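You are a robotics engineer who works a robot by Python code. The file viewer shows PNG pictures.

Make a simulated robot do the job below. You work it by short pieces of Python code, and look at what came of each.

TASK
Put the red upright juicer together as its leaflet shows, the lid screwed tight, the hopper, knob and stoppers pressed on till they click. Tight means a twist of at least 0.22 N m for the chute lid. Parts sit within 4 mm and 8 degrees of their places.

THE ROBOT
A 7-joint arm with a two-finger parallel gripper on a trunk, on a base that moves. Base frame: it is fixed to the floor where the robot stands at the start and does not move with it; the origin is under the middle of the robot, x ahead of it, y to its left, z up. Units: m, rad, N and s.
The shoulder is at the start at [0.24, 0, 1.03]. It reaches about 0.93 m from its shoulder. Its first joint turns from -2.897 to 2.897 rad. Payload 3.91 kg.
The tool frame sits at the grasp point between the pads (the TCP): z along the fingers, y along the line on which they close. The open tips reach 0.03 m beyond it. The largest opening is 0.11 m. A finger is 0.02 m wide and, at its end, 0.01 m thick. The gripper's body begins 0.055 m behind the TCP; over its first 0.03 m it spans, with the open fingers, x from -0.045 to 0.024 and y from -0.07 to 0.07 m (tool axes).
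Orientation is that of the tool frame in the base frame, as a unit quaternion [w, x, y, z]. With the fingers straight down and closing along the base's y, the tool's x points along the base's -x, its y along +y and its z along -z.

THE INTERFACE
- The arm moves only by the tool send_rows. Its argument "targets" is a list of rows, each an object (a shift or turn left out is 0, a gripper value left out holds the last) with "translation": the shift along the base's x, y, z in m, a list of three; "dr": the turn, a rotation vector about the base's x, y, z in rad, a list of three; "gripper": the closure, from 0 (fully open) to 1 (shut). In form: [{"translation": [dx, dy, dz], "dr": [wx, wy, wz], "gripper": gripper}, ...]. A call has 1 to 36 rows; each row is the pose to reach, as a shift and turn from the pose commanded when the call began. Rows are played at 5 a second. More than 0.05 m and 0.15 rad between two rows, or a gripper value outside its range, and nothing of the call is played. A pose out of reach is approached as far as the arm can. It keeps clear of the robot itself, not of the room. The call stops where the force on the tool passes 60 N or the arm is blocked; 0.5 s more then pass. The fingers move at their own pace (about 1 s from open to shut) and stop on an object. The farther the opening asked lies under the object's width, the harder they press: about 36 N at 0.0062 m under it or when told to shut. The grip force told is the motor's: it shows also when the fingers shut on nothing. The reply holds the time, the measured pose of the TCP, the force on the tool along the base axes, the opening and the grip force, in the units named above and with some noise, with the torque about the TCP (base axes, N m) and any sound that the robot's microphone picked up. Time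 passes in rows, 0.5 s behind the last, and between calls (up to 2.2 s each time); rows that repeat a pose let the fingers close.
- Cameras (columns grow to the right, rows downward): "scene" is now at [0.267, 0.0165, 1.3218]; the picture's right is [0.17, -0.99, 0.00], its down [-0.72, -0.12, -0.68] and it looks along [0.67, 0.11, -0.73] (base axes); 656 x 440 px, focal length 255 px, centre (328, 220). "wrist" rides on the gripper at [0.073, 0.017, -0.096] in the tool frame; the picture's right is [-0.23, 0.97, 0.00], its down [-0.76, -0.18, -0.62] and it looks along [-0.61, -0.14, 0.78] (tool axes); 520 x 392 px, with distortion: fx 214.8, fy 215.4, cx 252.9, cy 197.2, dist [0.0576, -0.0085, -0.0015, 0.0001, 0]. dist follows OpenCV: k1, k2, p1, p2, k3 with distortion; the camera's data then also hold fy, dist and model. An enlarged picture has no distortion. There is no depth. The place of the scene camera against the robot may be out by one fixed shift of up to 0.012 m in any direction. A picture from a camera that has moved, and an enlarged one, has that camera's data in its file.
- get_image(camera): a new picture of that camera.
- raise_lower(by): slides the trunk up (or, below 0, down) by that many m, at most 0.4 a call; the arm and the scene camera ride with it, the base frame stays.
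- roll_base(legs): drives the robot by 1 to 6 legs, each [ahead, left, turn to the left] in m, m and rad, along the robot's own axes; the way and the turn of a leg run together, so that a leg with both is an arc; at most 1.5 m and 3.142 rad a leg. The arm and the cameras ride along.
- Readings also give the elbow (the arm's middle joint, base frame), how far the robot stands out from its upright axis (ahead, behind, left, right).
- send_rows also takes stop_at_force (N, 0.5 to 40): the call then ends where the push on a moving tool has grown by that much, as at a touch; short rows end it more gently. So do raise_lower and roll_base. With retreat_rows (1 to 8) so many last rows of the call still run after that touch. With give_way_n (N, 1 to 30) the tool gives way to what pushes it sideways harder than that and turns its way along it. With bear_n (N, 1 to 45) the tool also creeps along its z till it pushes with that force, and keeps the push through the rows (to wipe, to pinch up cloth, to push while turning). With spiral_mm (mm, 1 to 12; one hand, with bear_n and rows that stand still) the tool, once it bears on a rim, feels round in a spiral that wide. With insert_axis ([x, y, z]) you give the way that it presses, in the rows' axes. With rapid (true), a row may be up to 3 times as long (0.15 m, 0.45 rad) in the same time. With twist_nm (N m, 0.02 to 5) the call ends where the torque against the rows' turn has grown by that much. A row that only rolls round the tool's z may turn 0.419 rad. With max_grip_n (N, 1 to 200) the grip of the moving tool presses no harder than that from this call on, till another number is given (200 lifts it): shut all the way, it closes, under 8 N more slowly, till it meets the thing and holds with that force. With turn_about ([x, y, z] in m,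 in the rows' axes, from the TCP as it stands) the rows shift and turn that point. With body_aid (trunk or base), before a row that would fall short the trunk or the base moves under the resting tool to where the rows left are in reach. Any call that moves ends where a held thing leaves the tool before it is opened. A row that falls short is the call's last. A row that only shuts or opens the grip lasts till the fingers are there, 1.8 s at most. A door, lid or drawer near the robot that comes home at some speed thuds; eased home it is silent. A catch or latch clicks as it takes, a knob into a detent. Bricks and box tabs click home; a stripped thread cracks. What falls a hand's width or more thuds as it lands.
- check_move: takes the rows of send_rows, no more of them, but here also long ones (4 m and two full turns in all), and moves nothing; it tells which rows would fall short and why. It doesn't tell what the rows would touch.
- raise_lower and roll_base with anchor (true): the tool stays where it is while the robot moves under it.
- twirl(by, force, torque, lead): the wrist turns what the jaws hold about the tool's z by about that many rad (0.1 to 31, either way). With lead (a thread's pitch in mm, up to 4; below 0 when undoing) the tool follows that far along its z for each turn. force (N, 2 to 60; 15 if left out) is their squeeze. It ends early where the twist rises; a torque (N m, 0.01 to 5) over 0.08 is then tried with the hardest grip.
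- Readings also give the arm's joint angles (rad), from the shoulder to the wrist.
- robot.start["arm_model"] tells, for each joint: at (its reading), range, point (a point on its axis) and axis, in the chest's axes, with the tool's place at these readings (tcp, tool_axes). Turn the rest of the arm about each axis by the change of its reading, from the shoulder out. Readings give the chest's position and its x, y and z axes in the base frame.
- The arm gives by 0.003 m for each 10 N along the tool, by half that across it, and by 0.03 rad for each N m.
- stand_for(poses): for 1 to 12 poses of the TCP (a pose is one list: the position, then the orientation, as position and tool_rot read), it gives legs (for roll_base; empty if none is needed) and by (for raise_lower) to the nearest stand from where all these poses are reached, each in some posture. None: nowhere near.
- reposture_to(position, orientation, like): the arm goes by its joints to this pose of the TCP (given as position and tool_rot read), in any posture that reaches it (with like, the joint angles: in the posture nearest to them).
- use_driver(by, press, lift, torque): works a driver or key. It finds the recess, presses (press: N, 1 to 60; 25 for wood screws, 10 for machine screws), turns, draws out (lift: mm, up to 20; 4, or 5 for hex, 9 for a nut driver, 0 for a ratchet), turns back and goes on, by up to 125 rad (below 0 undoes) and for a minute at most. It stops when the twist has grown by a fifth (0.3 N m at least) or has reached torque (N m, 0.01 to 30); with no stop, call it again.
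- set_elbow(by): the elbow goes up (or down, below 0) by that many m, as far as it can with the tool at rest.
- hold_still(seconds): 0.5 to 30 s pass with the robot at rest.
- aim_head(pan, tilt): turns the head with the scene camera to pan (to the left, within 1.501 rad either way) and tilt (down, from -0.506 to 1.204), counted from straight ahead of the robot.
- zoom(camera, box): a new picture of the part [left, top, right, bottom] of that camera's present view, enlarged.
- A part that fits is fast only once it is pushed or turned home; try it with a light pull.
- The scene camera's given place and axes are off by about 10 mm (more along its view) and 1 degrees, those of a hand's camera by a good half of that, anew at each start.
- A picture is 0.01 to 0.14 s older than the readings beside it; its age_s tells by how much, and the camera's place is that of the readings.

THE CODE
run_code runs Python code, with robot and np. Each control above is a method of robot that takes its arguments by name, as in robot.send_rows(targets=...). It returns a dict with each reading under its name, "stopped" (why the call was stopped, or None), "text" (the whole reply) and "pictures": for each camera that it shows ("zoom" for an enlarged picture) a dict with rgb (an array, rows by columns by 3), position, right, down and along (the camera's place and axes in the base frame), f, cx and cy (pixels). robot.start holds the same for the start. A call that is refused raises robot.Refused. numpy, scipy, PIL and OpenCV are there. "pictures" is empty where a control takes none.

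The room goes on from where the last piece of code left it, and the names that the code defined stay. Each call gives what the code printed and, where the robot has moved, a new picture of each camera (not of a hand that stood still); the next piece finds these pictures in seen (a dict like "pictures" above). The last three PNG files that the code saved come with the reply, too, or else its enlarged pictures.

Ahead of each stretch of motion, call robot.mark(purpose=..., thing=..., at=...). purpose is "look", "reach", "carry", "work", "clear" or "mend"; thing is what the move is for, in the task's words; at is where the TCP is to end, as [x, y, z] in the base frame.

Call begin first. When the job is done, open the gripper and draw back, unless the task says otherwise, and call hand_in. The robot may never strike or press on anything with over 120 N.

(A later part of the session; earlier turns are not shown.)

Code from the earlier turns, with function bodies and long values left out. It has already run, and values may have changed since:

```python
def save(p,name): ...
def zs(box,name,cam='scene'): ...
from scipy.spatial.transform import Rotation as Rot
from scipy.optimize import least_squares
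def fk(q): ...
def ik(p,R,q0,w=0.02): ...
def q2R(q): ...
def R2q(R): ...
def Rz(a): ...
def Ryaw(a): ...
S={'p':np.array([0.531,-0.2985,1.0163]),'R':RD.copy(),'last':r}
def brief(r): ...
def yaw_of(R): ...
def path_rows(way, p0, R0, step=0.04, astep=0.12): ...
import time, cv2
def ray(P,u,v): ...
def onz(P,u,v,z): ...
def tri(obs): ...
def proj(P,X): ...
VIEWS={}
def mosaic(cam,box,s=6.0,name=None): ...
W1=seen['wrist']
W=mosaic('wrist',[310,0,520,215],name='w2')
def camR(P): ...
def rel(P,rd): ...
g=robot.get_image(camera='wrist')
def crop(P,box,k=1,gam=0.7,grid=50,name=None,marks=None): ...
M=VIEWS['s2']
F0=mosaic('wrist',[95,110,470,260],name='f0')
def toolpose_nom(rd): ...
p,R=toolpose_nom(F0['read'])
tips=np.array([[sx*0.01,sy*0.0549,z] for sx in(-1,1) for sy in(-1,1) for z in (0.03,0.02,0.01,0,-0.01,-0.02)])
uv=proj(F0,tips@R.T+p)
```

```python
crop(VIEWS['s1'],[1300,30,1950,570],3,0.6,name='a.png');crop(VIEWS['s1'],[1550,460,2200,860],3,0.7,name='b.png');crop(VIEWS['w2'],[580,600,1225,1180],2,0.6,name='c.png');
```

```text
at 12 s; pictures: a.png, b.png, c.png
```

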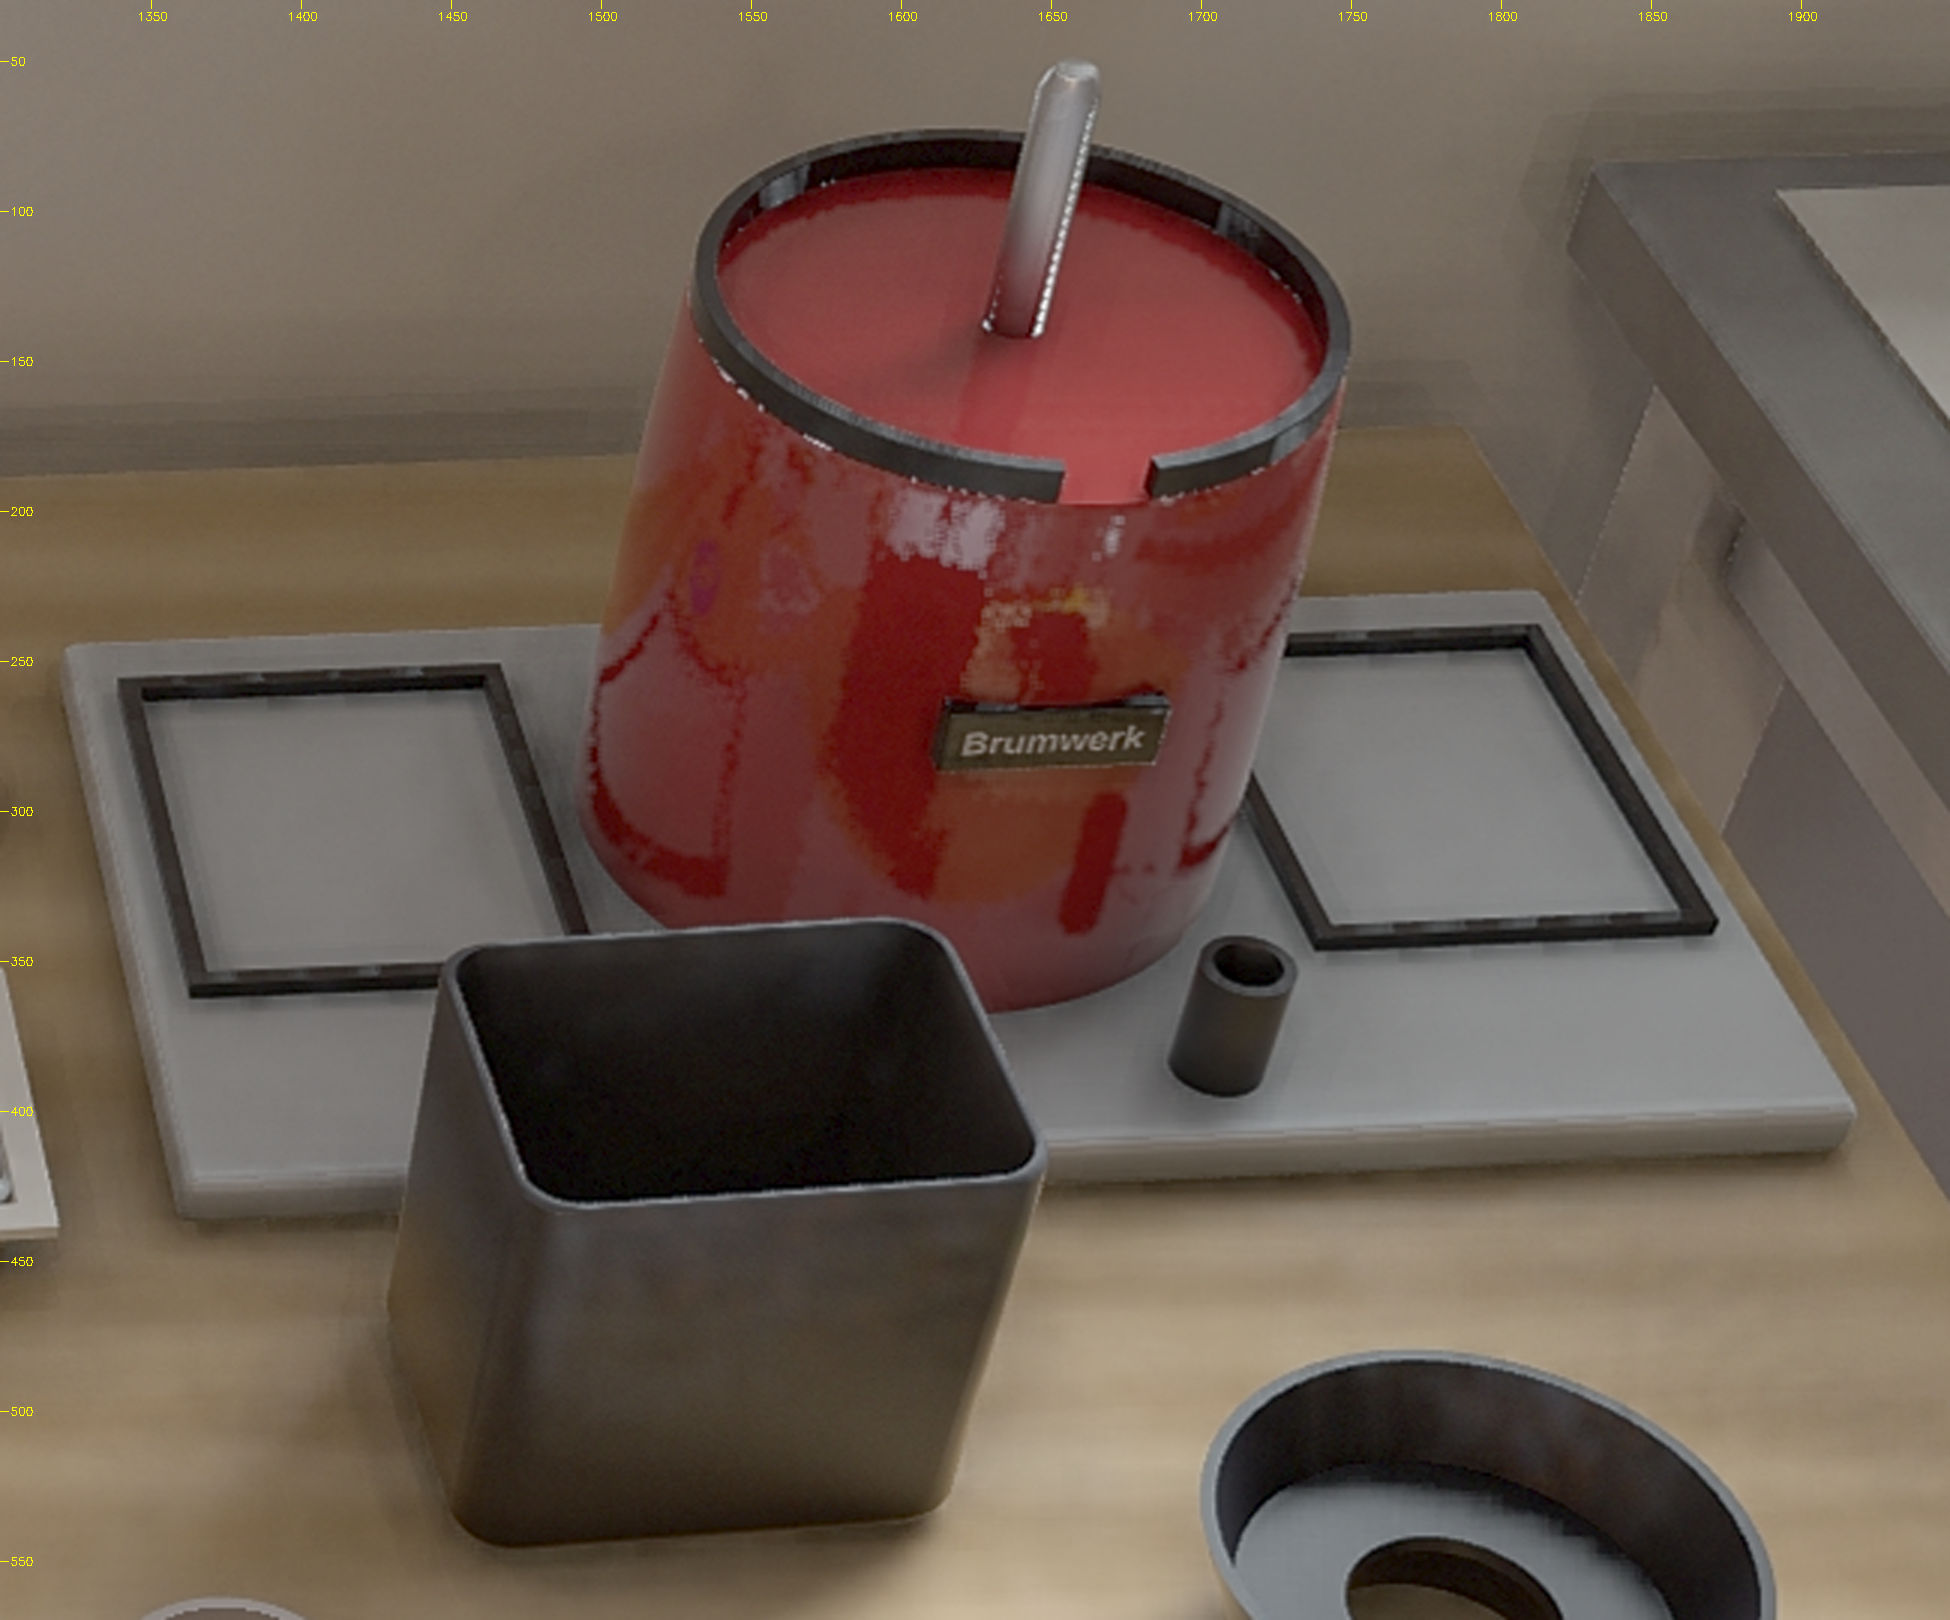

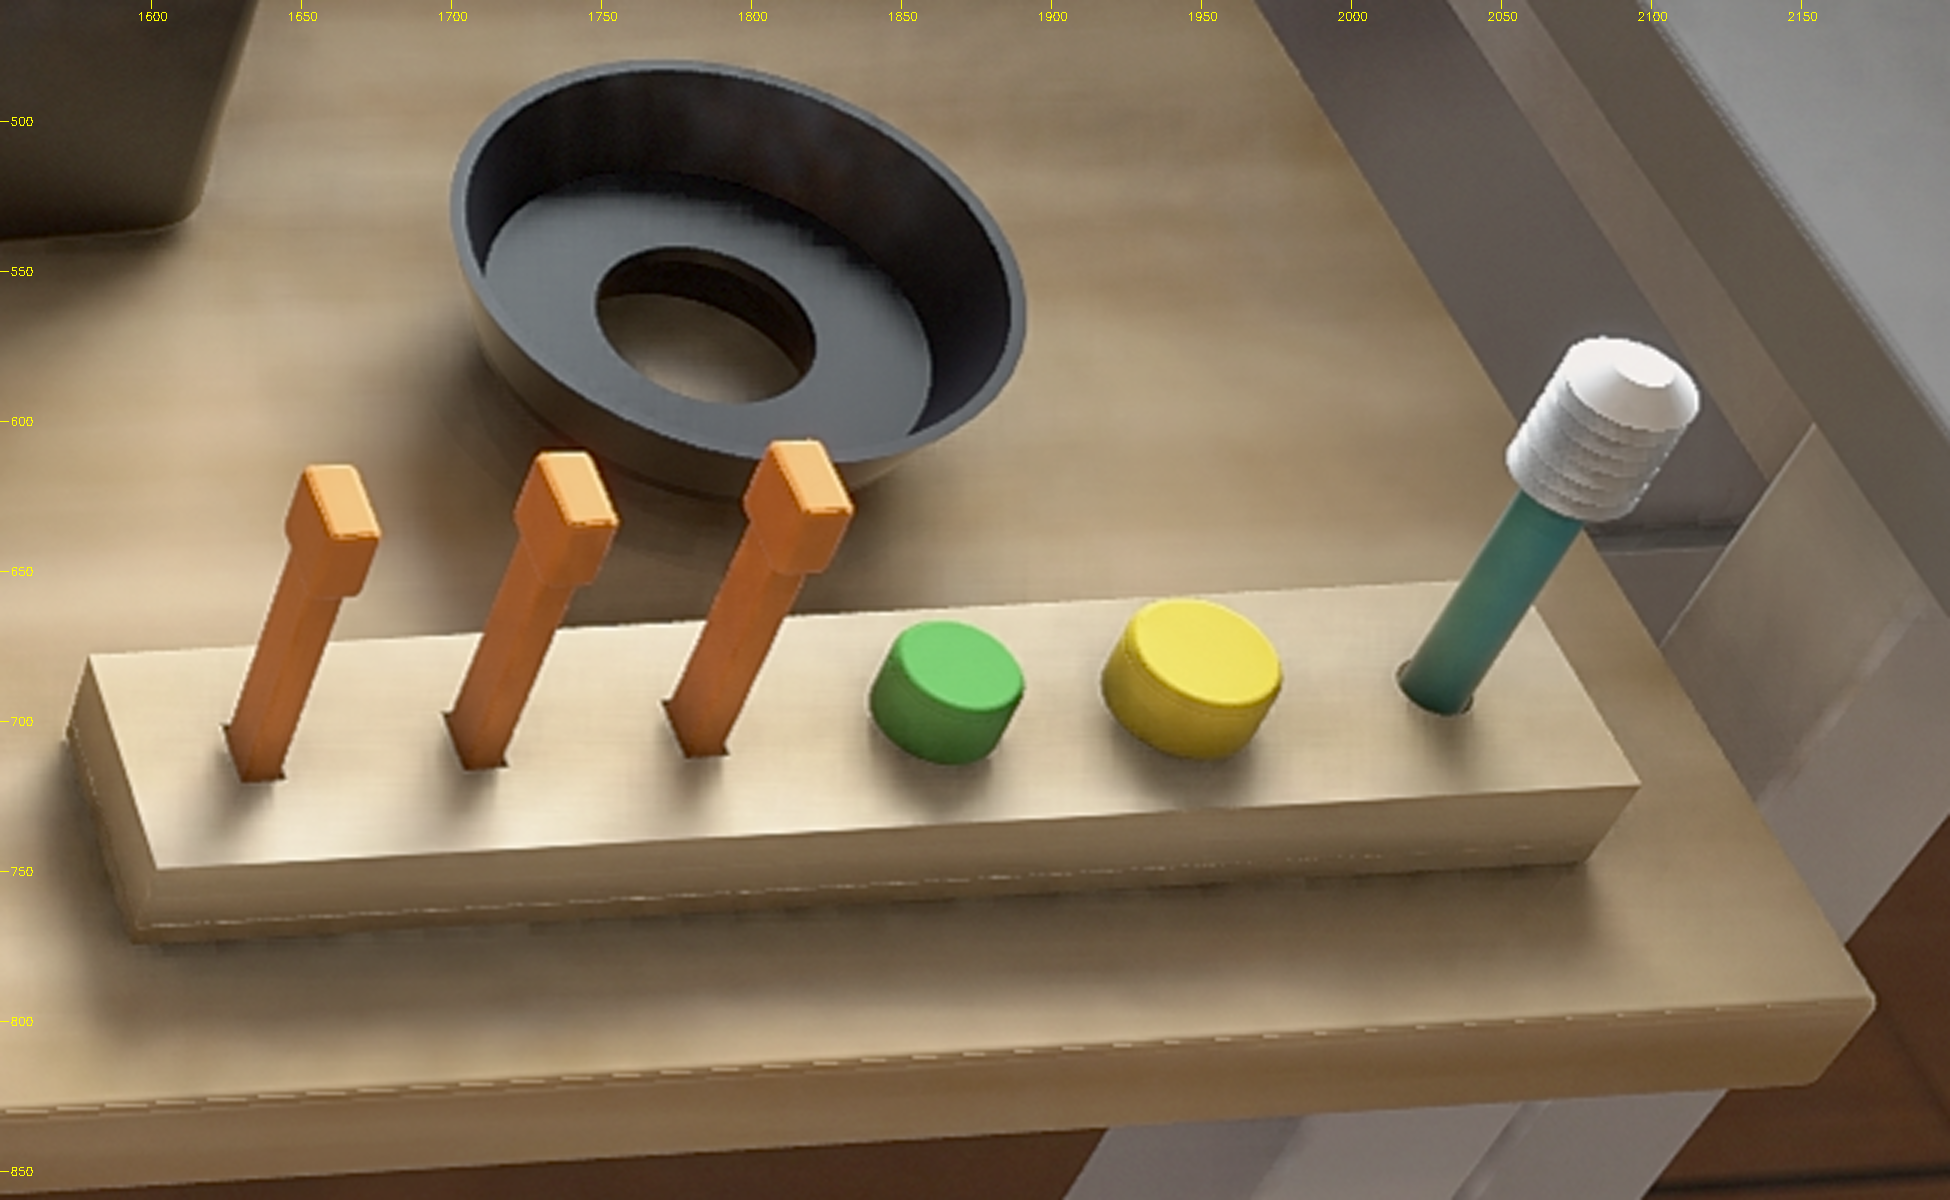

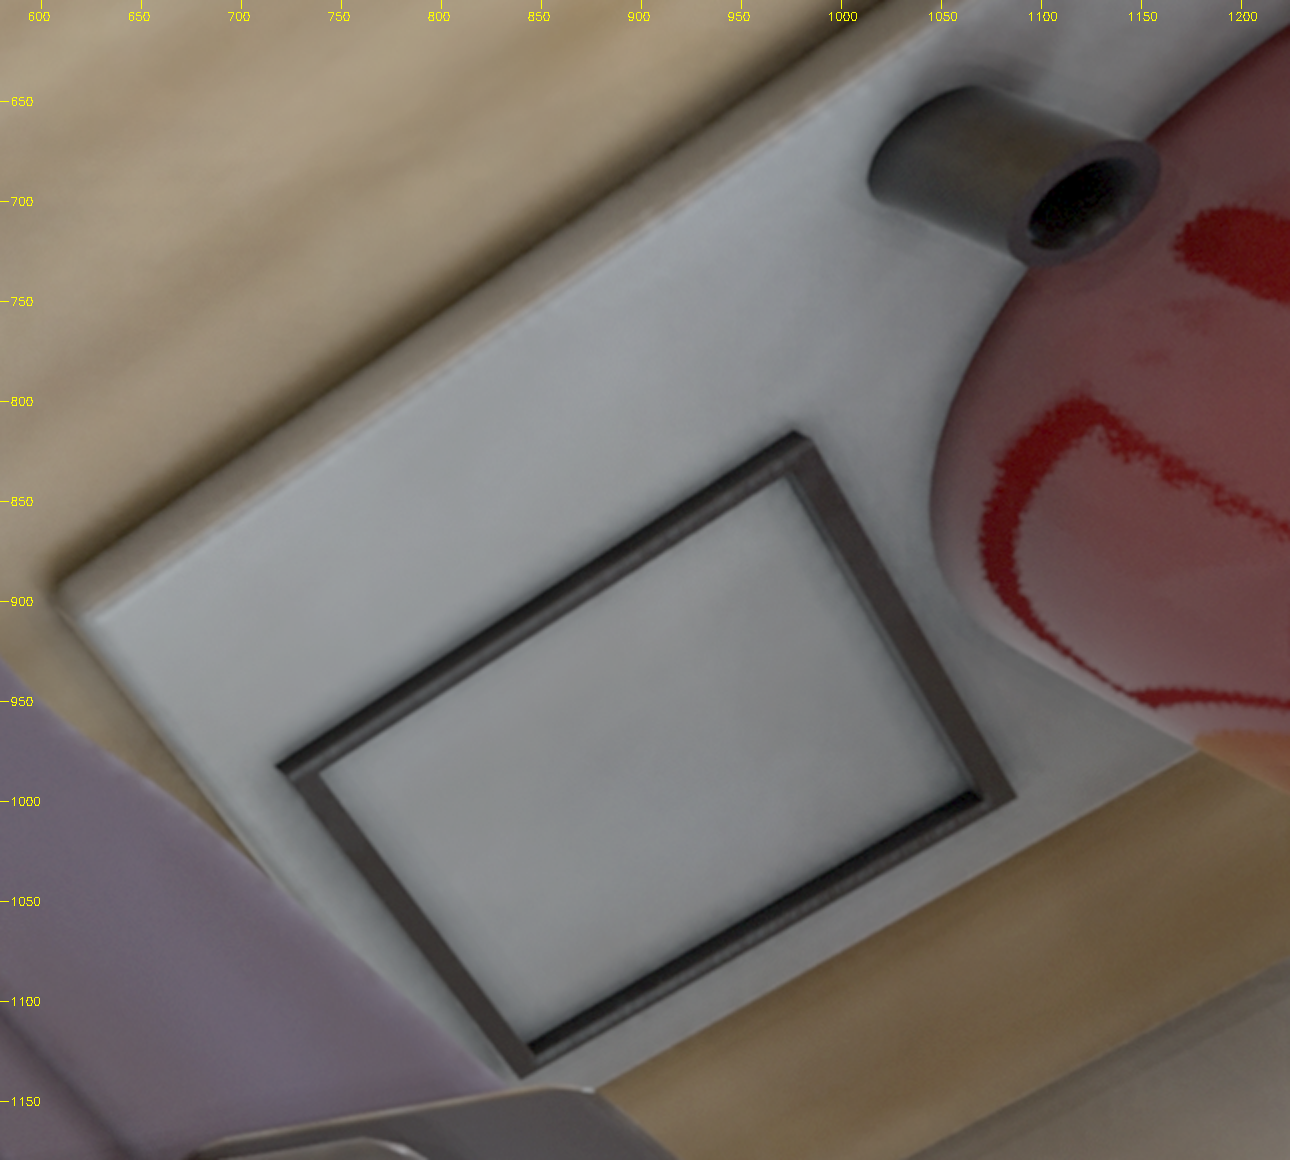

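```python
OBS={}
def add(view,l,t,k,**pts):
    for n,(X,Y) in pts.items(): OBS.setdefault(n,{})[view]=(l+(X+0.5)/k-0.5,t+(Y+0.5)/k-0.5)
add('s1',1300,30,3,LS_BLt=(118,679),LS_BRt=(500,663),LS_FLb=(190,998),RS_BRt=(1539,624),RS_FLb=(1315,951),RS_FRb=(1714,934),holder=(1249,966),shaft=(1076,70),notchL=(1065,459),notchR=(1152,456),tabBR=(1463,425))
add('s1',1550,460,3,rackBL=(90,655),rackFL=(157,868),rackFR=(1641,784),tabFR=(1873,995),brush=(1641,366),yellow=(1203,652),green=(956,665))
add('s2',1650,70,2,LS_BLt=(111,461),LS_BRt=(463,455),LS_FLb=(157,847),LS_FRb=(536,839),RS_BRt=(1431,440),RS_FLb=(1203,828),RS_FRb=(1581,822),holder=(1154,907),shaft=(1115,110),notchL=(1055,518),notchR=(1142,514),tabBR=(1362,165))
add('w2',580,600,2,RS_FRb=(275,766),RS_FLb=(795,430),RS_BLt=(1017,797),RS_BRt=(521,1079),holder=(1084,203))
add('w2',0,0,1,rackFR=(271,329),rackBR=(360,448),tabFR=(77,346),brush=(558,347),yellow=(581,151))
LOG=[(robot.start['pictures']['wrist'],robot.start),(W1,VIEWS['s1']['read']),(VIEWS['w2'],VIEWS['w2']['read'])]
LOG=[rel(*x) for x in LOG]
def CN():
    return np.mean([l[0] for l in LOG],axis=0),Rot.from_rotvec([l[1] for l in LOG]).mean().as_matrix()
def tool_of(P):
    t,Rc=CN();R=camR(P)@Rc.T;return np.array(P['position'])-R@t,R
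CAL={'scene':np.zeros(9),'wrist':np.zeros(9)}
def cor(P,c=None,cam=None,extra=None):
    cam=cam or P.get('cam') or ('wrist' if 'dist' in P else 'scene')
    c=CAL[cam] if c is None else c
    if extra is None: extra=P.get('adj')
    if extra is not None: c=c+np.r_[extra,0,0,0]
    R=camR(P);Q=dict(P);R2=R@Rot.from_rotvec(c[3:6]).as_matrix()
    Q['position']=np.array(P['position'])+R@c[:3]+c[6:9];Q['right'],Q['down'],Q['along']=R2.T;return Q
# plane-guided matching on the leaflet
def plane_match(va,vb,O,U,Vv,size,res=0.0006,tag='lf',maxn=40):
    A,B=cor(VIEWS[va]),cor(VIEWS[vb]);w,h=int(size[0]/res),int(size[1]/res)
    gx,gy=np.meshgrid(np.arange(w),np.arange(h));X=O+gx[...,None]*res*U+gy[...,None]*res*Vv
    ims=[];maps=[]
    for P in (A,B):
        uv=proj(P,X.reshape(-1,3)).reshape(h,w,2).astype(np.float32);maps.append(uv)
        ims.append(cv2.createCLAHE(2.0,(6,6)).apply(cv2.cvtColor(cv2.remap(P['rgb'],uv[...,0],uv[...,1],cv2.INTER_CUBIC),cv2.COLOR_RGB2GRAY)))
    sf=cv2.SIFT_create();k1,d1=sf.detectAndCompute(ims[0],None);k2,d2=sf.detectAndCompute(ims[1],None)
    m=[a for a,b in cv2.BFMatcher().knnMatch(d1,d2,k=2) if a.distance<0.7*b.distance]
    p1=np.float32([k1[a.queryIdx].pt for a in m]);p2=np.float32([k2[a.trainIdx].pt for a in m])
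    Hm,inl=cv2.findHomography(p1,p2,cv2.RANSAC,1.0);inl=inl.ravel()>0;p1=p1[inl]
    idx=[int(np.argmin(p1.sum(1)))]
    for _ in range(min(maxn,len(p1))-1): idx.append(int(np.argmax(np.min(np.linalg.norm(p1[:,None]-p1[idx][None],axis=2),axis=1))))
    p1=p1[idx];p2=cv2.perspectiveTransform(p1[None],Hm)[0]
    for i,(a,b) in enumerate(zip(p1,p2)):
        OBS[f'{tag}{va}{vb}{i}']={va:tuple(proj(A,O+a[0]*res*U+a[1]*res*Vv)[0]),vb:tuple(proj(B,O+b[0]*res*U+b[1]*res*Vv)[0])}
    return inl.sum(),len(m)
LO=np.array([0.8808,0.4616,1.0237]);LU=np.array([0.9212,0.0389,1.0237])-LO;LU/=np.linalg.norm(LU);LV=np.array([0.7283,0.4478,0.7632])-LO;LV-=LU*(LV@LU);LV/=np.linalg.norm(LV)
print(plane_match('s1','s2',LO,LU,LV,(0.425,0.3),maxn=14))
FING={'Lp':(518,335),'Lm':(582,463.5),'Rp':(1481,126),'Rm':(1477.5,284),'Lpe':(274,812.5),'Lme':(463.5,781),'Rpe':(1852.5,550),'Rme':(1681.5,579)}
TOOLOBS=[] # (scene view, wrist pose pic, sx, sy, width, u, v)
LEVEL=[['LS_BLt','LS_BRt','RS_BRt','RS_BLt'],['LS_FLb','LS_FRb','RS_FLb','RS_FRb'],['tabBR','tabFR'],['rackBL','rackFL','rackFR','rackBR'],['notchL','notchR']]
PTS={}
def BA(sig_view=(0.0002,0.0003),verbose=True):
    names=[n for n in OBS if len(OBS[n])>=2];views=sorted({v for n in names for v in OBS[n]}|{o[0] for o in TOOLOBS})
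    X0=np.array([tri([(cor(VIEWS[v]),*uv) for v,uv in OBS[n].items()])[0] for n in names])
    ni={n:i for i,n in enumerate(names)}
    per={v:([ni[n] for n in names if v in OBS[n]],np.array([OBS[n][v] for n in names if v in OBS[n]])) for v in views}
    nv=len(views);pf,Rf=tool_of(VIEWS['f0'])
    def unpack(x): return x[:9],np.r_[x[9:15],0,0,0],x[15:18],x[18:18+6*nv].reshape(nv,6),x[18+6*nv:].reshape(-1,3)
    def fun(x,det=False):
        cs,cw,fg,ex,X=unpack(x);res=[];D={};Pc={}
        for j,v in enumerate(views):
            P=cor(VIEWS[v],cs if VIEWS[v]['cam']=='scene' else cw,extra=ex[j]);Pc[v]=P
            if len(per[v][0]):
                e=proj(P,X[per[v][0]])-per[v][1];res.append(e.ravel()/0.8);D[v]=e
            res.append(np.r_[ex[j,:3]/sig_view[0],ex[j,3:]/sig_view[1]])
        P=cor(VIEWS['f0'],cw,extra=np.zeros(6));a,sl,zt_=fg;fe=[]
        for s,sy in (('L',-1),('R',1)):
            for t,sx in (('p',1),('m',-1)):
                uv=proj(P,np.array([[sx*a,sy*0.0549,zt_],[sx*(a+sl*0.05),sy*0.0549,zt_-0.05]])@Rf.T+pf)
                fe+=list(uv[0]-FING[s+t]);d=uv[1]-uv[0];d/=np.linalg.norm(d);w=np.array(FING[s+t+'e'])-uv[0];fe.append(d[0]*w[1]-d[1]*w[0])
        res.append(np.array(fe)/2.0);D['fing']=np.array(fe)
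        te=[]
        for v,Wp,sx,sy,wd,u,vv in TOOLOBS:
            p,R=tool_of(Wp);te+=list(proj(Pc[v],p+R@[sx*a,sy*wd/2,zt_])[0]-[u,vv])
        res.append(np.array(te)/1.0);D['tool']=np.array(te)
        for g in LEVEL:
            z=np.array([X[ni[n],2] for n in g if n in ni])
            if len(z)>1: res.append((z-z.mean())/0.0003)
        res.append(np.r_[cs[:3]/0.01,cs[3:6]/0.017,cs[6:9]/0.007,cw[:3]/0.006,cw[3:6]/0.01,(a-0.01)/0.002,sl/0.05,(zt_-0.03)/0.001])
        return D if det else np.concatenate(res)
    x0=np.r_[CAL['scene'],CAL['wrist'][:6],0.01,0,0.03,np.zeros(6*nv),X0.ravel()]
    s=least_squares(fun,x0,loss='soft_l1',f_scale=2.0,x_scale=0.001,max_nfev=40)
    cs,cw,fg,ex,X=unpack(s.x);CAL['scene'],CAL['wrist']=cs,cw;CAL['fing']=fg
    for j,v in enumerate(views): VIEWS[v]['adj']=ex[j]
    PTS.update(dict(zip(names,X)))
    sd=np.sqrt(np.diag(np.linalg.inv(s.jac.T@s.jac)))
    print('scene',cs,'\n  sd',sd[:9],'\nwrist',cw[:6],'\n  sd',sd[9:15],'\nfing',fg,sd[15:18],'cost',s.cost)
    D=fun(s.x,True)
    for v in D:
        if len(D[v]): print(v,'rms %.2f max %.2f'%(np.sqrt(np.mean(D[v]**2)),np.abs(D[v]).max()),(names[per[v][0][int(np.argmax(np.abs(D[v]).max(1)))]],(VIEWS[v]['adj']*1000).round(2)) if v in per else D[v].round(1))
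    if verbose:
        for n,i in ni.items():
            if not n.startswith('lf'): print(n,X[i],(sd[18+6*nv+3*i:21+6*nv+3*i]*1000).round(1))
BA()
```

```text
(np.int64(446), 622)
scene [-0.0004  0.0024 -0.006  -0.009   0.0024 -0.0047  0.0003  0.0003  0.0011] 
  sd [0.0059 0.0056 0.0054 0.0021 0.0021 0.0024 0.0041 0.0059 0.0057] 
wrist [-0.0059  0.005  -0.0049  0.008  -0.0018  0.0016] 
  sd [0.0004 0.0007 0.0008 0.0027 0.0025 0.0015] 
fing [0.0095 0.0016 0.0302] [0.0001 0.0029 0.001 ] cost 8.286801345966822
s1 rms 0.32 max 1.48 ('yellow', array([ 0.02,  0.01,  0.01,  0.02,  0.08, -0.04]))
s2 rms 0.15 max 0.61 ('RS_FRb', array([-0.02, -0.01, -0.01, -0.02, -0.08,  0.04]))
w2 rms 0.27 max 0.55 ('rackFR', array([-0.  , -0.  ,  0.  , -0.  ,  0.01,  0.01]))
fing rms 0.30 max 0.59 [-0.5 -0.1  0.4 -0.6 -0.1  0.4  0.1 -0.1  0.   0.2 -0.2 -0.3]
LS_BLt [ 1.2187 -0.062   0.779 ] [2.4 2.3 2.4]
LS_BRt [ 1.2309 -0.1583  0.7791] [2.4 2.1 2.4]
LS_FLb [ 1.0987 -0.0771  0.7755] [2.  2.2 2.2]
RS_BRt [ 1.2637 -0.425   0.779 ] [2.5 1.8 2.3]
RS_FLb [ 1.1322 -0.3438  0.7754] [2.  1.7 2.2]
RS_FRb [ 1.1437 -0.4401  0.7756] [2.1 1.6 2.2]
holder [ 1.0889 -0.3128  0.8046] [1.8 1.7 2. ]
shaft [ 1.1838 -0.2519  0.9705] [2.6 2.1 2.3]
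notchL [ 1.1146 -0.25    0.9181] [2.1 2.  2.2]
notchR [ 1.1176 -0.2688  0.918 ] [2.1 1.9 2.2]
tabBR [ 1.3841 -0.4368  0.7617] [3.3 1.8 2.3]
rackFR [ 0.8012 -0.4727  0.7861] [1.  1.2 2.2]
tabFR [ 0.7724 -0.5151  0.7618] [1.  1.1 2.3]
brush [ 0.8219 -0.4421  0.8753] [0.9 1.1 1.9]
yellow [ 0.8158 -0.3933  0.7986] [1.1 1.4 2. ]
at 12 s; pictures: none, as the robot has not moved
```

```python
def C(v): return cor(VIEWS[v])
def px(l,t,k,pts): return [(l+(X+0.5)/k-0.5,t+(Y+0.5)/k-0.5) for X,Y in pts]
def sd_rr(xy,cx,cy,yaw,hx,hy,rc):
    d=(np.atleast_2d(xy)-[cx,cy])@Rz(yaw)[:2,:2];q=np.abs(d)-[hx-rc,hy-rc]
    return np.linalg.norm(np.maximum(q,0),axis=1)+np.minimum(q.max(1),0)-rc
def fit_rr(obs,x0,fix={}):
    keys=['cx','cy','z','yaw','hx','hy','rc'];free=[i for i,k in enumerate(keys) if k not in fix];x=np.array(x0,float)
    for k,v in fix.items(): x[keys.index(k)]=v
    rs=[ray(C(v),*uv) for v,uvs in obs for uv in uvs];O=np.array([a for a,b in rs]);Dv=np.array([b for a,b in rs])
    def f(y):
        x[free]=y;P=O+Dv*((x[2]-O[:,2])/Dv[:,2])[:,None];return sd_rr(P[:,:2],x[0],x[1],x[3],x[4],x[5],x[6])*1000
    s=least_squares(f,x[free],x_scale=0.001,loss='soft_l1',f_scale=0.4);e=f(s.x);print(dict(zip(keys,x.round(4))),'res',e.round(1));return x.copy()
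def fit_c(obs,x0,fix={},pr=True):
    keys=['cx','cy','z','r'];free=[i for i,k in enumerate(keys) if k not in fix];x=np.array(x0,float)
    for k,v in fix.items(): x[keys.index(k)]=v
    rs=[ray(C(v),*uv) for v,uvs in obs for uv in uvs];O=np.array([a for a,b in rs]);Dv=np.array([b for a,b in rs])
    def f(y):
        x[free]=y;P=O+Dv*((x[2]-O[:,2])/Dv[:,2])[:,None];return (np.linalg.norm(P[:,:2]-x[:2],axis=1)-x[3])*1000
    s=least_squares(f,x[free],x_scale=0.001,loss='soft_l1',f_scale=0.4);e=f(s.x)
    if pr: print(dict(zip(keys,x.round(4).tolist())),'res',e.round(1) if len(e)<30 else 'rms %.2f n %d'%(np.sqrt(np.mean(e**2)),len(e)))
    return x.copy()
def circ(c,n=72):
    a=np.linspace(0,2*np.pi,n,endpoint=False);return np.c_[c[0]+c[3]*np.cos(a),c[1]+c[3]*np.sin(a),np.full(n,c[2])]
def rrect(x,n=14):
    cx,cy,z,yaw,hx,hy,rc=x;P=[]
    for sx,sy,a0 in((1,1,0),(-1,1,np.pi/2),(-1,-1,np.pi),(1,-1,1.5*np.pi)):
        for a in np.linspace(a0,a0+np.pi/2,4): P.append([sx*(hx-rc)+rc*np.cos(a),sy*(hy-rc)+rc*np.sin(a)])
    P=np.array(P);Q=[]
    for i in range(16):
        a,b=P[i],P[(i+1)%16];m=n if i%4==3 else 1
        Q+= [a+(b-a)*j/m for j in range(m)]
    Q=np.array(Q)@Rz(yaw)[:2,:2].T+[cx,cy];return np.c_[Q,np.full(len(Q),z)]
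ob=[('s1',px(1300,30,3,[(560,935),(820,920),(965,985),(1025,1110),(950,1190),(640,1207),(500,1135),(455,1015),(930,924),(1044,1170)])),
    ('s2',px(1650,70,2,[(480,989),(790,973),(910,1060),(965,1235),(880,1338),(560,1353),(447,1270),(410,1085),(872,985),(475,1342)]))]
BC=fit_rr(ob,[0.98,-0.18,0.87,0.14,0.04,0.053,0.01])
ob=[('s1',px(1300,30,3,[(540,1546),(880,1522),(465,1528),(940,1505),(405,1375),(435,1470)])),('s2',px(1650,70,2,[(450,1512),(700,1498),(365,1450),(335,1310),(385,1500)]))]
BCb=fit_rr(ob,BC,fix=dict(z=0.762,yaw=BC[3],cx=BC[0],cy=BC[1]))
for v,l,t,k,p in (('s2',1650,70,2,[(131,474),(447,468),(176,823),(513,817)]),):
    print([onz(C(v),*uv,0.779) for uv in px(l,t,k,p)])
print('peg',[onz(C('s2'),*px(1650,70,2,[(716,958)])[0],z) for z in(0.775,0.785,0.79)])
```

```text
{'cx': np.float64(0.9831), 'cy': np.float64(-0.177), 'z': np.float64(0.8603), 'yaw': np.float64(0.153), 'hx': np.float64(0.0418), 'hy': np.float64(0.0537), 'rc': np.float64(0.0101)} res [ 0.3  0.1 -0.9 -0.5  0.8 -0.1 -0.6  0.3  0.2  0.4 -0.4  0.1  0.3  0.9 -0.1 -0.3  0.1  0.1 -0.7 -0.1]
{'cx': np.float64(0.9831), 'cy': np.float64(-0.177), 'z': np.float64(0.762), 'yaw': np.float64(0.153), 'hx': np.float64(0.0404), 'hy': np.float64(0.0528), 'rc': np.float64(0.0094)} res [-1.2 -1.2 -2.4  0.4  0.3  0.   1.3  1.  -0.8  0.4 -0.1]
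[array([ 1.2148, -0.0676,  0.779 ]), array([ 1.2259, -0.1538,  0.779 ]), array([ 1.1042, -0.0814,  0.779 ]), array([ 1.1148, -0.1669,  0.779 ])]
peg [array([ 1.0811, -0.2165,  0.775 ]), array([ 1.0753, -0.2132,  0.785 ]), array([ 1.0724, -0.2115,  0.79  ])]
at 12 s; pictures: none, as the robot has not moved
```

```python
pf,Rf=tool_of(VIEWS['f0'])
def ontool_x(P,u,v,x,pose):
    o,d=ray(P,u,v);o=pose[1].T@(o-pose[0]);d=pose[1].T@d;return o+d*(x-o[0])/d[0]
for uv in [(1515,116),(1552,108),(1590,120),(1672,210),(1755,213),(1860,320),(2085,500)]: print('R',ontool_x(C('f0'),*uv,0.0095,(pf,Rf)))
for uv in [(488,338),(445,355),(378,473),(320,503),(245,730),(127,805)]: print('L',ontool_x(C('f0'),*uv,0.0095,(pf,Rf)))
ob=[('s2',px(1650,70,2,[(697,230),(760,110),(930,55),(1150,112),(1300,240),(1347,350),(1290,478),(1200,520),(1000,528),(830,452),(722,335)])),
('s1',px(1300,30,3,[(697,255),(790,165),(950,128),(1160,167),(1300,245),(1351,325),(1290,425),(1200,459),(1000,467),(830,413),(725,338)]))]
RIMo=fit_c(ob,[1.184,-0.252,0.918,0.068])
ob=[('s2',px(1650,70,2,[(722,230),(790,103),(930,67),(1200,160),(1327,350),(1270,472),(1180,508),(1000,511),(830,433),(742,330)]))]
RIMi=fit_c(ob,RIMo,fix=dict(z=RIMo[2]))
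ob=[('s2',px(1650,70,2,[(525,620),(560,730),(680,838),(880,892),(1030,845)])),('s1',px(1300,30,3,[(600,870),(660,925),(1020,1008),(1150,965)]))]
fit_c(ob,[1.184,-0.252,0.7755,0.075],fix=dict(z=0.7755))
ob=[('s1',px(0,0,1,[(222,437),(300,409),(345,399),(207,450),(212,490),(222,535),(240,545),(300,524),(365,507)])),('s2',px(0,0,2576/2640,[(110,652),(84,672),(77,700),(79,780),(83,860),(97,879),(150,860),(205,838)]))]
GC=fit_rr(ob,[0.87,0.51,0.86,0.3,0.042,0.0537,0.01],fix=dict(hx=0.0418,hy=0.0537,rc=0.01))
crop(VIEWS['s1'],[180,370,420,690],4,0.6,name='a.png',marks=[(proj(C('s1'),rrect(GC)),(255,0,255))]);crop(VIEWS['s2'],[50,630,330,1000],4,0.6,name='b.png',marks=[(proj(C('s2'),rrect(GC)),(255,0,255))]);
```

```text
R [0.0095 0.0586 0.0308]
R [0.0095 0.0623 0.0308]
R [0.0095 0.0644 0.0262]
R [0.0095 0.0635 0.0051]
R [0.0095 0.0689 0.0018]
R [ 0.0095  0.0679 -0.0166]
R [ 0.0095  0.0689 -0.0396]
L [ 0.0095 -0.0589  0.0311]
L [ 0.0095 -0.0638  0.0291]
L [ 0.0095 -0.0636  0.0053]
L [ 0.0095 -0.0688  0.0018]
L [ 0.0095 -0.0621 -0.0308]
L [ 0.0095 -0.0694 -0.0372]
{'cx': 1.1802, 'cy': -0.25, 'z': 0.9187, 'r': 0.0709} res [ 0.5  1.   0.8 -1.9 -1.6  0.9  1.  -0.5  0.3 -0.2  0.2 -0.4 -2.5  0.6 -1.1 -0.   1.1 -0.  -0.6  0.3 -1.  -0.2]
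{'cx': 1.1808, 'cy': -0.2506, 'z': 0.9187, 'r': 0.0671} res [-0.9  1.8  0.2 -3.8  0.   1.1 -0.5  0.1  0.2 -0.2]
{'cx': 1.1802, 'cy': -0.2495, 'z': 0.7755, 'r': 0.0766} res [-0.8  0.2 -0.4 -0.1 -0.6  0.8  0.1  0.   1.3]
{'cx': np.float64(0.8567), 'cy': np.float64(0.5195), 'z': np.float64(0.8754), 'yaw': np.float64(0.4473), 'hx': np.float64(0.0418), 'hy': np.float64(0.0537), 'rc': np.float64(0.01)} res [ 1.6  9.3  8.9  3.  -0.5  0.6 11.4  6.7  6.2 14.2  9.3 -0.2 -6.6 -6.5  3.3  2.2 -0. ]
at 12 s; pictures: a.png, b.png
```

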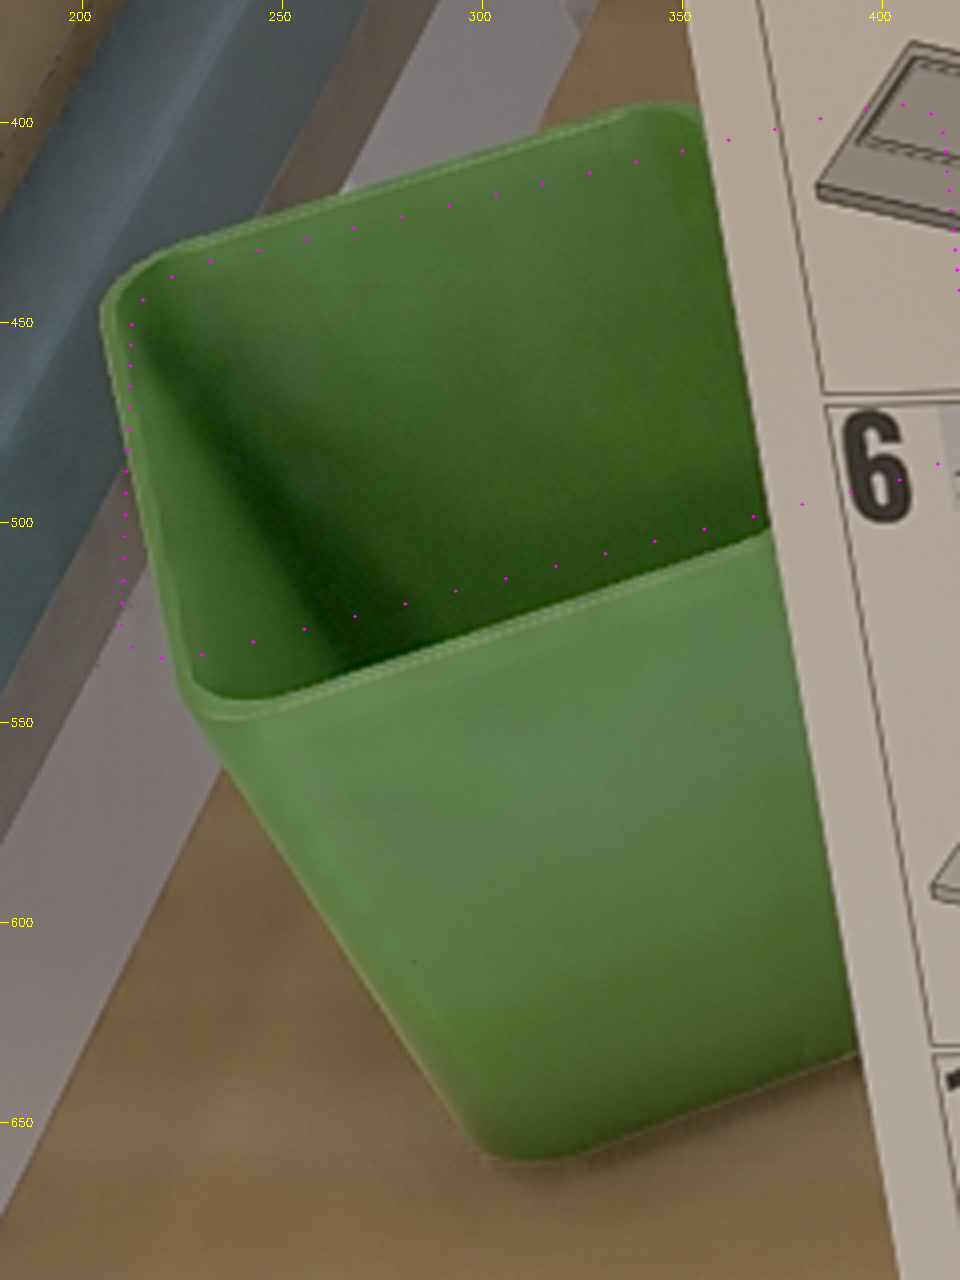

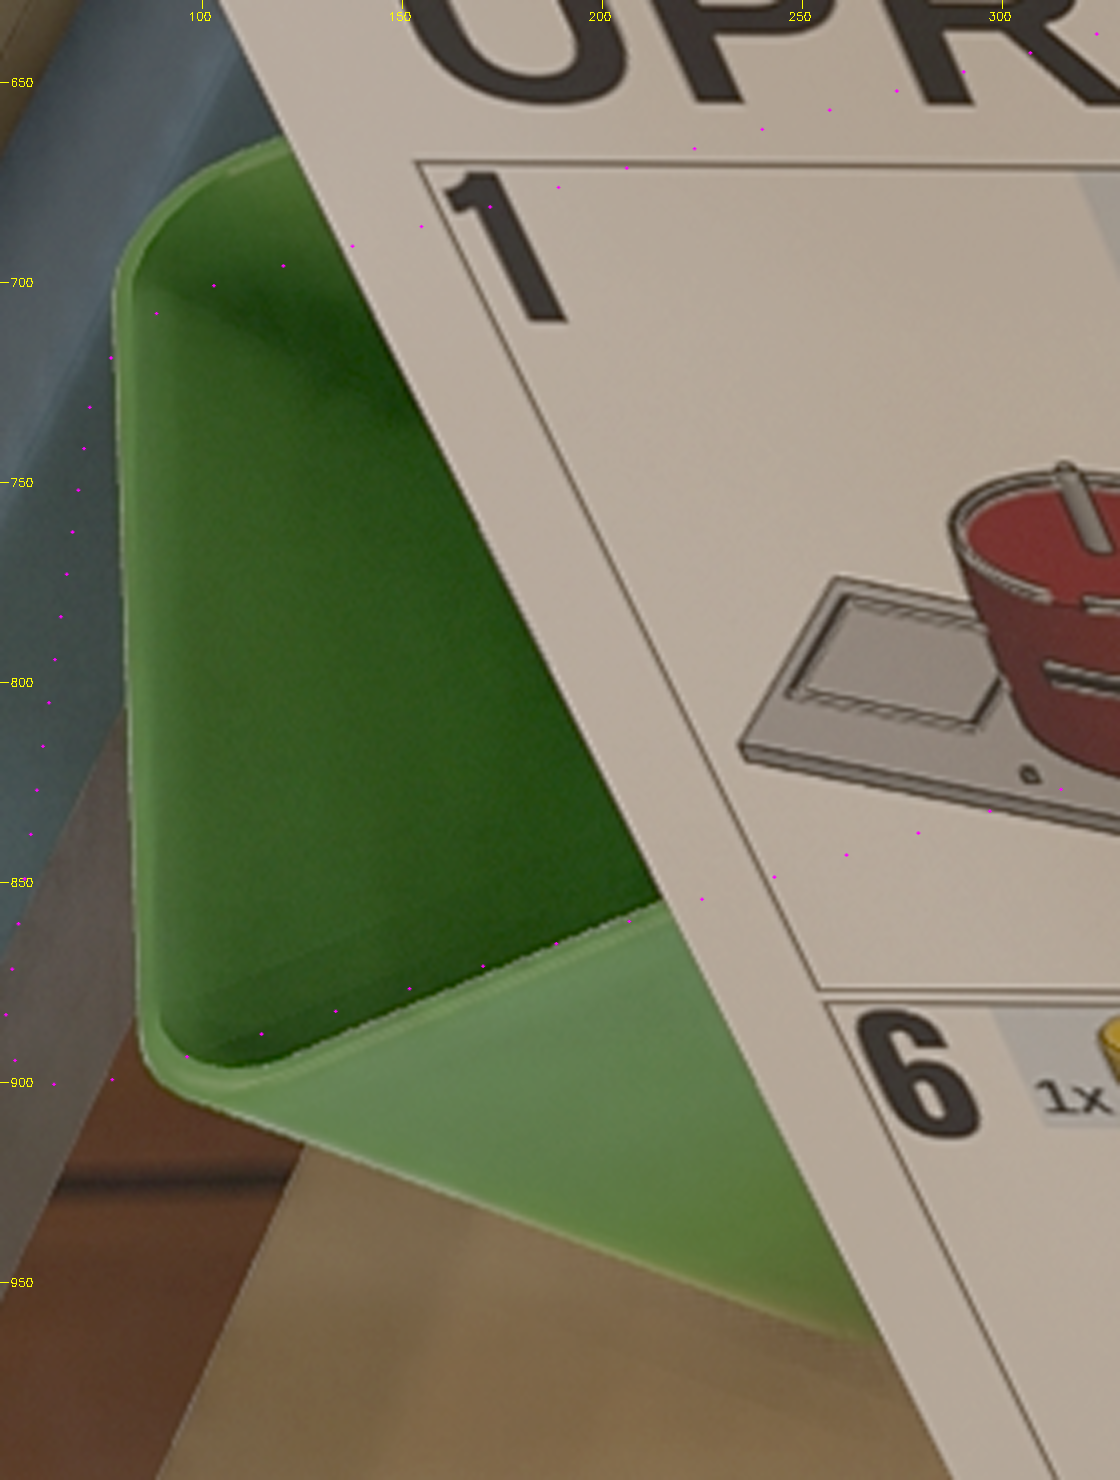

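```python
def sync(r):
    S['last']=r
    W=r['pictures']['wrist'] if r.get('pictures') and 'wrist' in r['pictures'] else robot.get_image(camera='wrist')['pictures']['wrist']
    LOG.append(rel(W,r));S['W']={k:v for k,v in W.items() if k!='rgb'};S['p'],S['R']=tool_of(W)
    print('t',r['t'],'TCP',S['p'],'yaw %.3f'%yaw_of(S['R']),'z',S['R'][:2,2].round(4),'F',r['force'],'T',r['wrist_torque'],'w',r['width'],'ff',r['finger_force'],'stop:',r['stopped'])
    print('  q',r['joint angles'],'elb',r['elbow'],'chest',r['chest position'])
    known=('t:','position','tool_rot','force:','wrist_torque','width','finger_force','joint angles','elbow','trunk travel','robot x','stands out','chest','head pan')
    for l in r['text'].split('\n'):
        if not l.startswith(known): print('  >>',l)
    return r
def plan(way,v=0.045,w=0.13,blend=0.05,ease=True,p0=None,R0=None,hold=0):
    # way: list of (pos, yaw or R or None, gripper or None)
    p0=S['p'] if p0 is None else p0;R0=S['R'] if R0 is None else R0
    Ps=[p0];rv=[np.zeros(3)];Rs=[R0];G=[None]
    for p,a,g in way:
        Ps.append(Ps[-1] if p is None else np.array(p,float));G.append(g)
        Rs.append(Rs[-1] if a is None else (Ryaw(a) if np.isscalar(a) else a))
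    y=[yaw_of(R0)]
    for (p,a,g),R in zip(way,Rs[1:]):
        y.append(y[-1] if a is None else (a+2*np.pi*np.round((S.get('yaw',y[0])-y[0])/(2*np.pi))*-1 if np.isscalar(a) else y[-1]+(yaw_of(R)-y[-1]+np.pi)%(2*np.pi)-np.pi))
    tl=[Rot.from_matrix(R@Ryaw(yy).T).as_rotvec() for R,yy in zip(Rs,y)]
    Z=np.array([np.r_[p,yy,t] for p,yy,t in zip(Ps,y,tl)]);seg=[];D=[Z[0]];seg=[1]
    for i in range(1,len(Z)):
        a=D[-1]
        if i<len(Z)-1 and blend>0:
            l1=np.linalg.norm(Z[i,:3]-Z[i-1,:3]);l2=np.linalg.norm(Z[i+1,:3]-Z[i,:3]);bl=blend[i-1] if isinstance(blend,(list,tuple)) else blend
            f1=min(0.45,bl/max(l1,1e-6));f2=min(0.45,bl/max(l2,1e-6))
            A=Z[i]+(Z[i-1]-Z[i])*f1;B=Z[i]+(Z[i+1]-Z[i])*f2
            for s in np.linspace(0,1,30)[1:]: D.append(a+(A-a)*s);seg.append(i)
            for s in np.linspace(0,1,20)[1:]: D.append((1-s)**2*A+2*s*(1-s)*Z[i]+s*s*B);seg.append(i if s<0.5 else i+1)
        else:
            for s in np.linspace(0,1,30)[1:]: D.append(a+(Z[i]-a)*s);seg.append(i)
    D=np.array(D);d=np.diff(D,axis=0);c=np.r_[0,np.cumsum(np.maximum(np.maximum(np.linalg.norm(d[:,:3],axis=1)/v,np.linalg.norm(d[:,3:],axis=1)/w),1e-9))]
    L=c[-1]
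    if ease and L>2.5:
        n=int(np.ceil(L+1.5));st=np.ones(n);st[0]=0.55;st[-1]=0.3;st[-2]=0.65
    else: n=max(1,int(np.ceil(L-1e-6)));st=np.ones(n)
    ss=np.cumsum(st)/st.sum()*L;rows=[]
    for s in ss:
        z=np.array([np.interp(s,c,D[:,k]) for k in range(7)]);R=Rot.from_rotvec(z[4:]).as_matrix()@Ryaw(z[3])
        row={'translation':(z[:3]-p0).tolist(),'dr':Rot.from_matrix(R@R0.T).as_rotvec().tolist()}
        g=G[seg[min(np.searchsorted(c,s-1e-9),len(seg)-1)]]
        if g is not None: row['gripper']=float(g)
        rows.append(row)
    return rows+[dict(rows[-1]) for _ in range(hold)]
def gw(wd): return float(np.clip(1-wd/0.11,0,1))
def go(way,v=0.045,w=0.13,blend=0.05,ease=True,hold=0,check=True,**kw):
    rows=plan(way,v,w,blend,ease,hold=hold)
    if check:
        c=robot.check_move(targets=rows)['text']
        if not c.startswith('every row is in reach'): print('NOT SENT:',c);return None
    yl=[a for p,a,g in way if a is not None and np.isscalar(a)]
    r=sync(robot.send_rows(targets=rows,**kw))
    ref=yl[-1] if yl else S.get('yaw',0)
    S['yaw']=ref+(yaw_of(S['R'])-ref+np.pi)%(2*np.pi)-np.pi
    return r
def chk(way,**kw):
    rows=plan(way,**kw);print(len(rows),'rows:',robot.check_move(targets=rows)['text'])
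S['p'],S['R']=tool_of(VIEWS['w2']);S['yaw']=yaw_of(S['R'])
GC=fit_rr(ob,[0.87,0.53,0.86,0.55,0.042,0.0537,0.01],fix=dict(hy=0.0418,hx=0.0537,rc=0.01))
chk([([0.88,-0.37,1.06],0.5,None),([0.983,-0.177,0.94],1.724,None)])
chk([([0.88,-0.37,1.06],-1.0,None),([0.983,-0.177,0.94],-1.418,None)])
robot.mark(purpose='reach',thing='black cup',at=[0.983,-0.177,0.865])
r=go([([0.88,-0.37,1.06],0.45,None)])
```

```text
{'cx': np.float64(0.8677), 'cy': np.float64(0.546), 'z': np.float64(0.8576), 'yaw': np.float64(0.5829), 'hx': np.float64(0.0537), 'hy': np.float64(0.0418), 'rc': np.float64(0.01)} res [-4.1 -0.6 -2.7 -1.7 -0.  -0.3 -4.1 -5.2 -1.2 -1.4 -1.8  0.4  0.8  0.4 -0.  -0.5 -0.1]
19 rows: every row is in reach
15 rows: every row is in reach
t 14.2 TCP [ 0.8789 -0.3696  1.0614] yaw 0.452 z [0.0027 0.001 ] F [0.1, 0.4, 0.4] T [0.02, 0.01, 0.01] w 0.1098 ff 0.1 stop: None
  q [0.007, 1.864, 1.466, 2.068, 1.264, 1.522, 0.604] elb [1.0252, -0.0396, 1.271] chest [0.583, -0.0007, 1.1657]
  >> joints allow a turn about the tool's z of: [2.443, -3.665]
at 14 s; pictures: scene, wrist
```

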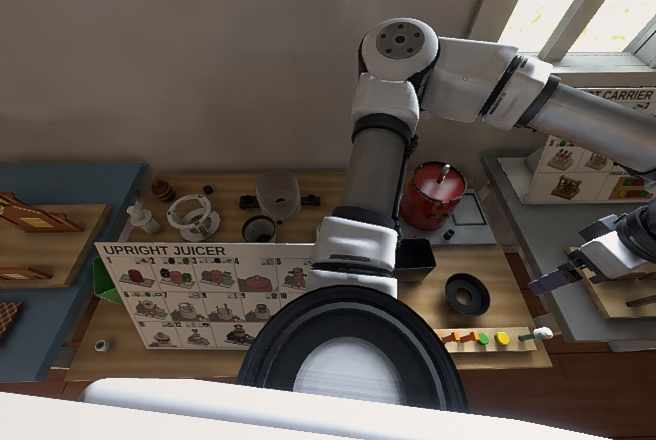

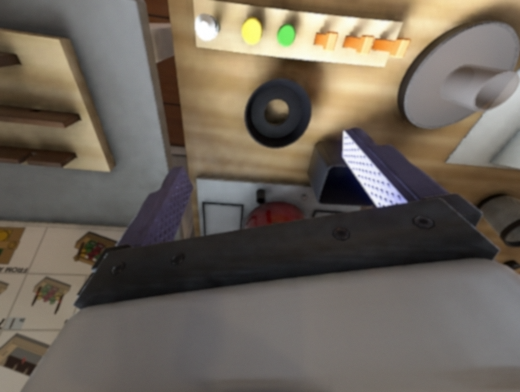

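```python
W=mosaic('wrist',[170,0,520,240],name='w3');M=mosaic('scene',[420,215,640,365],name='s3');print(W['rgb'].shape,M['rgb'].shape)
def marks(v,names=None): return [(proj(C(v),np.array([PTS[n] for n in PTS if not n.startswith('lf')])),(255,0,255))]
crop(W,[50,0,1500,450],1.35,0.9,name='a.png',marks=marks('w3'));crop(W,[100,1000,1150,1400],1.8,0.7,name='b.png',marks=marks('w3'));crop(M,[0,0,1400,900],1.45,0.7,name='c.png',marks=marks('s3'));
```

```text
(1423, 2048, 3) (899, 1319, 3)
at 14 s; pictures: a.png, b.png, c.png
```

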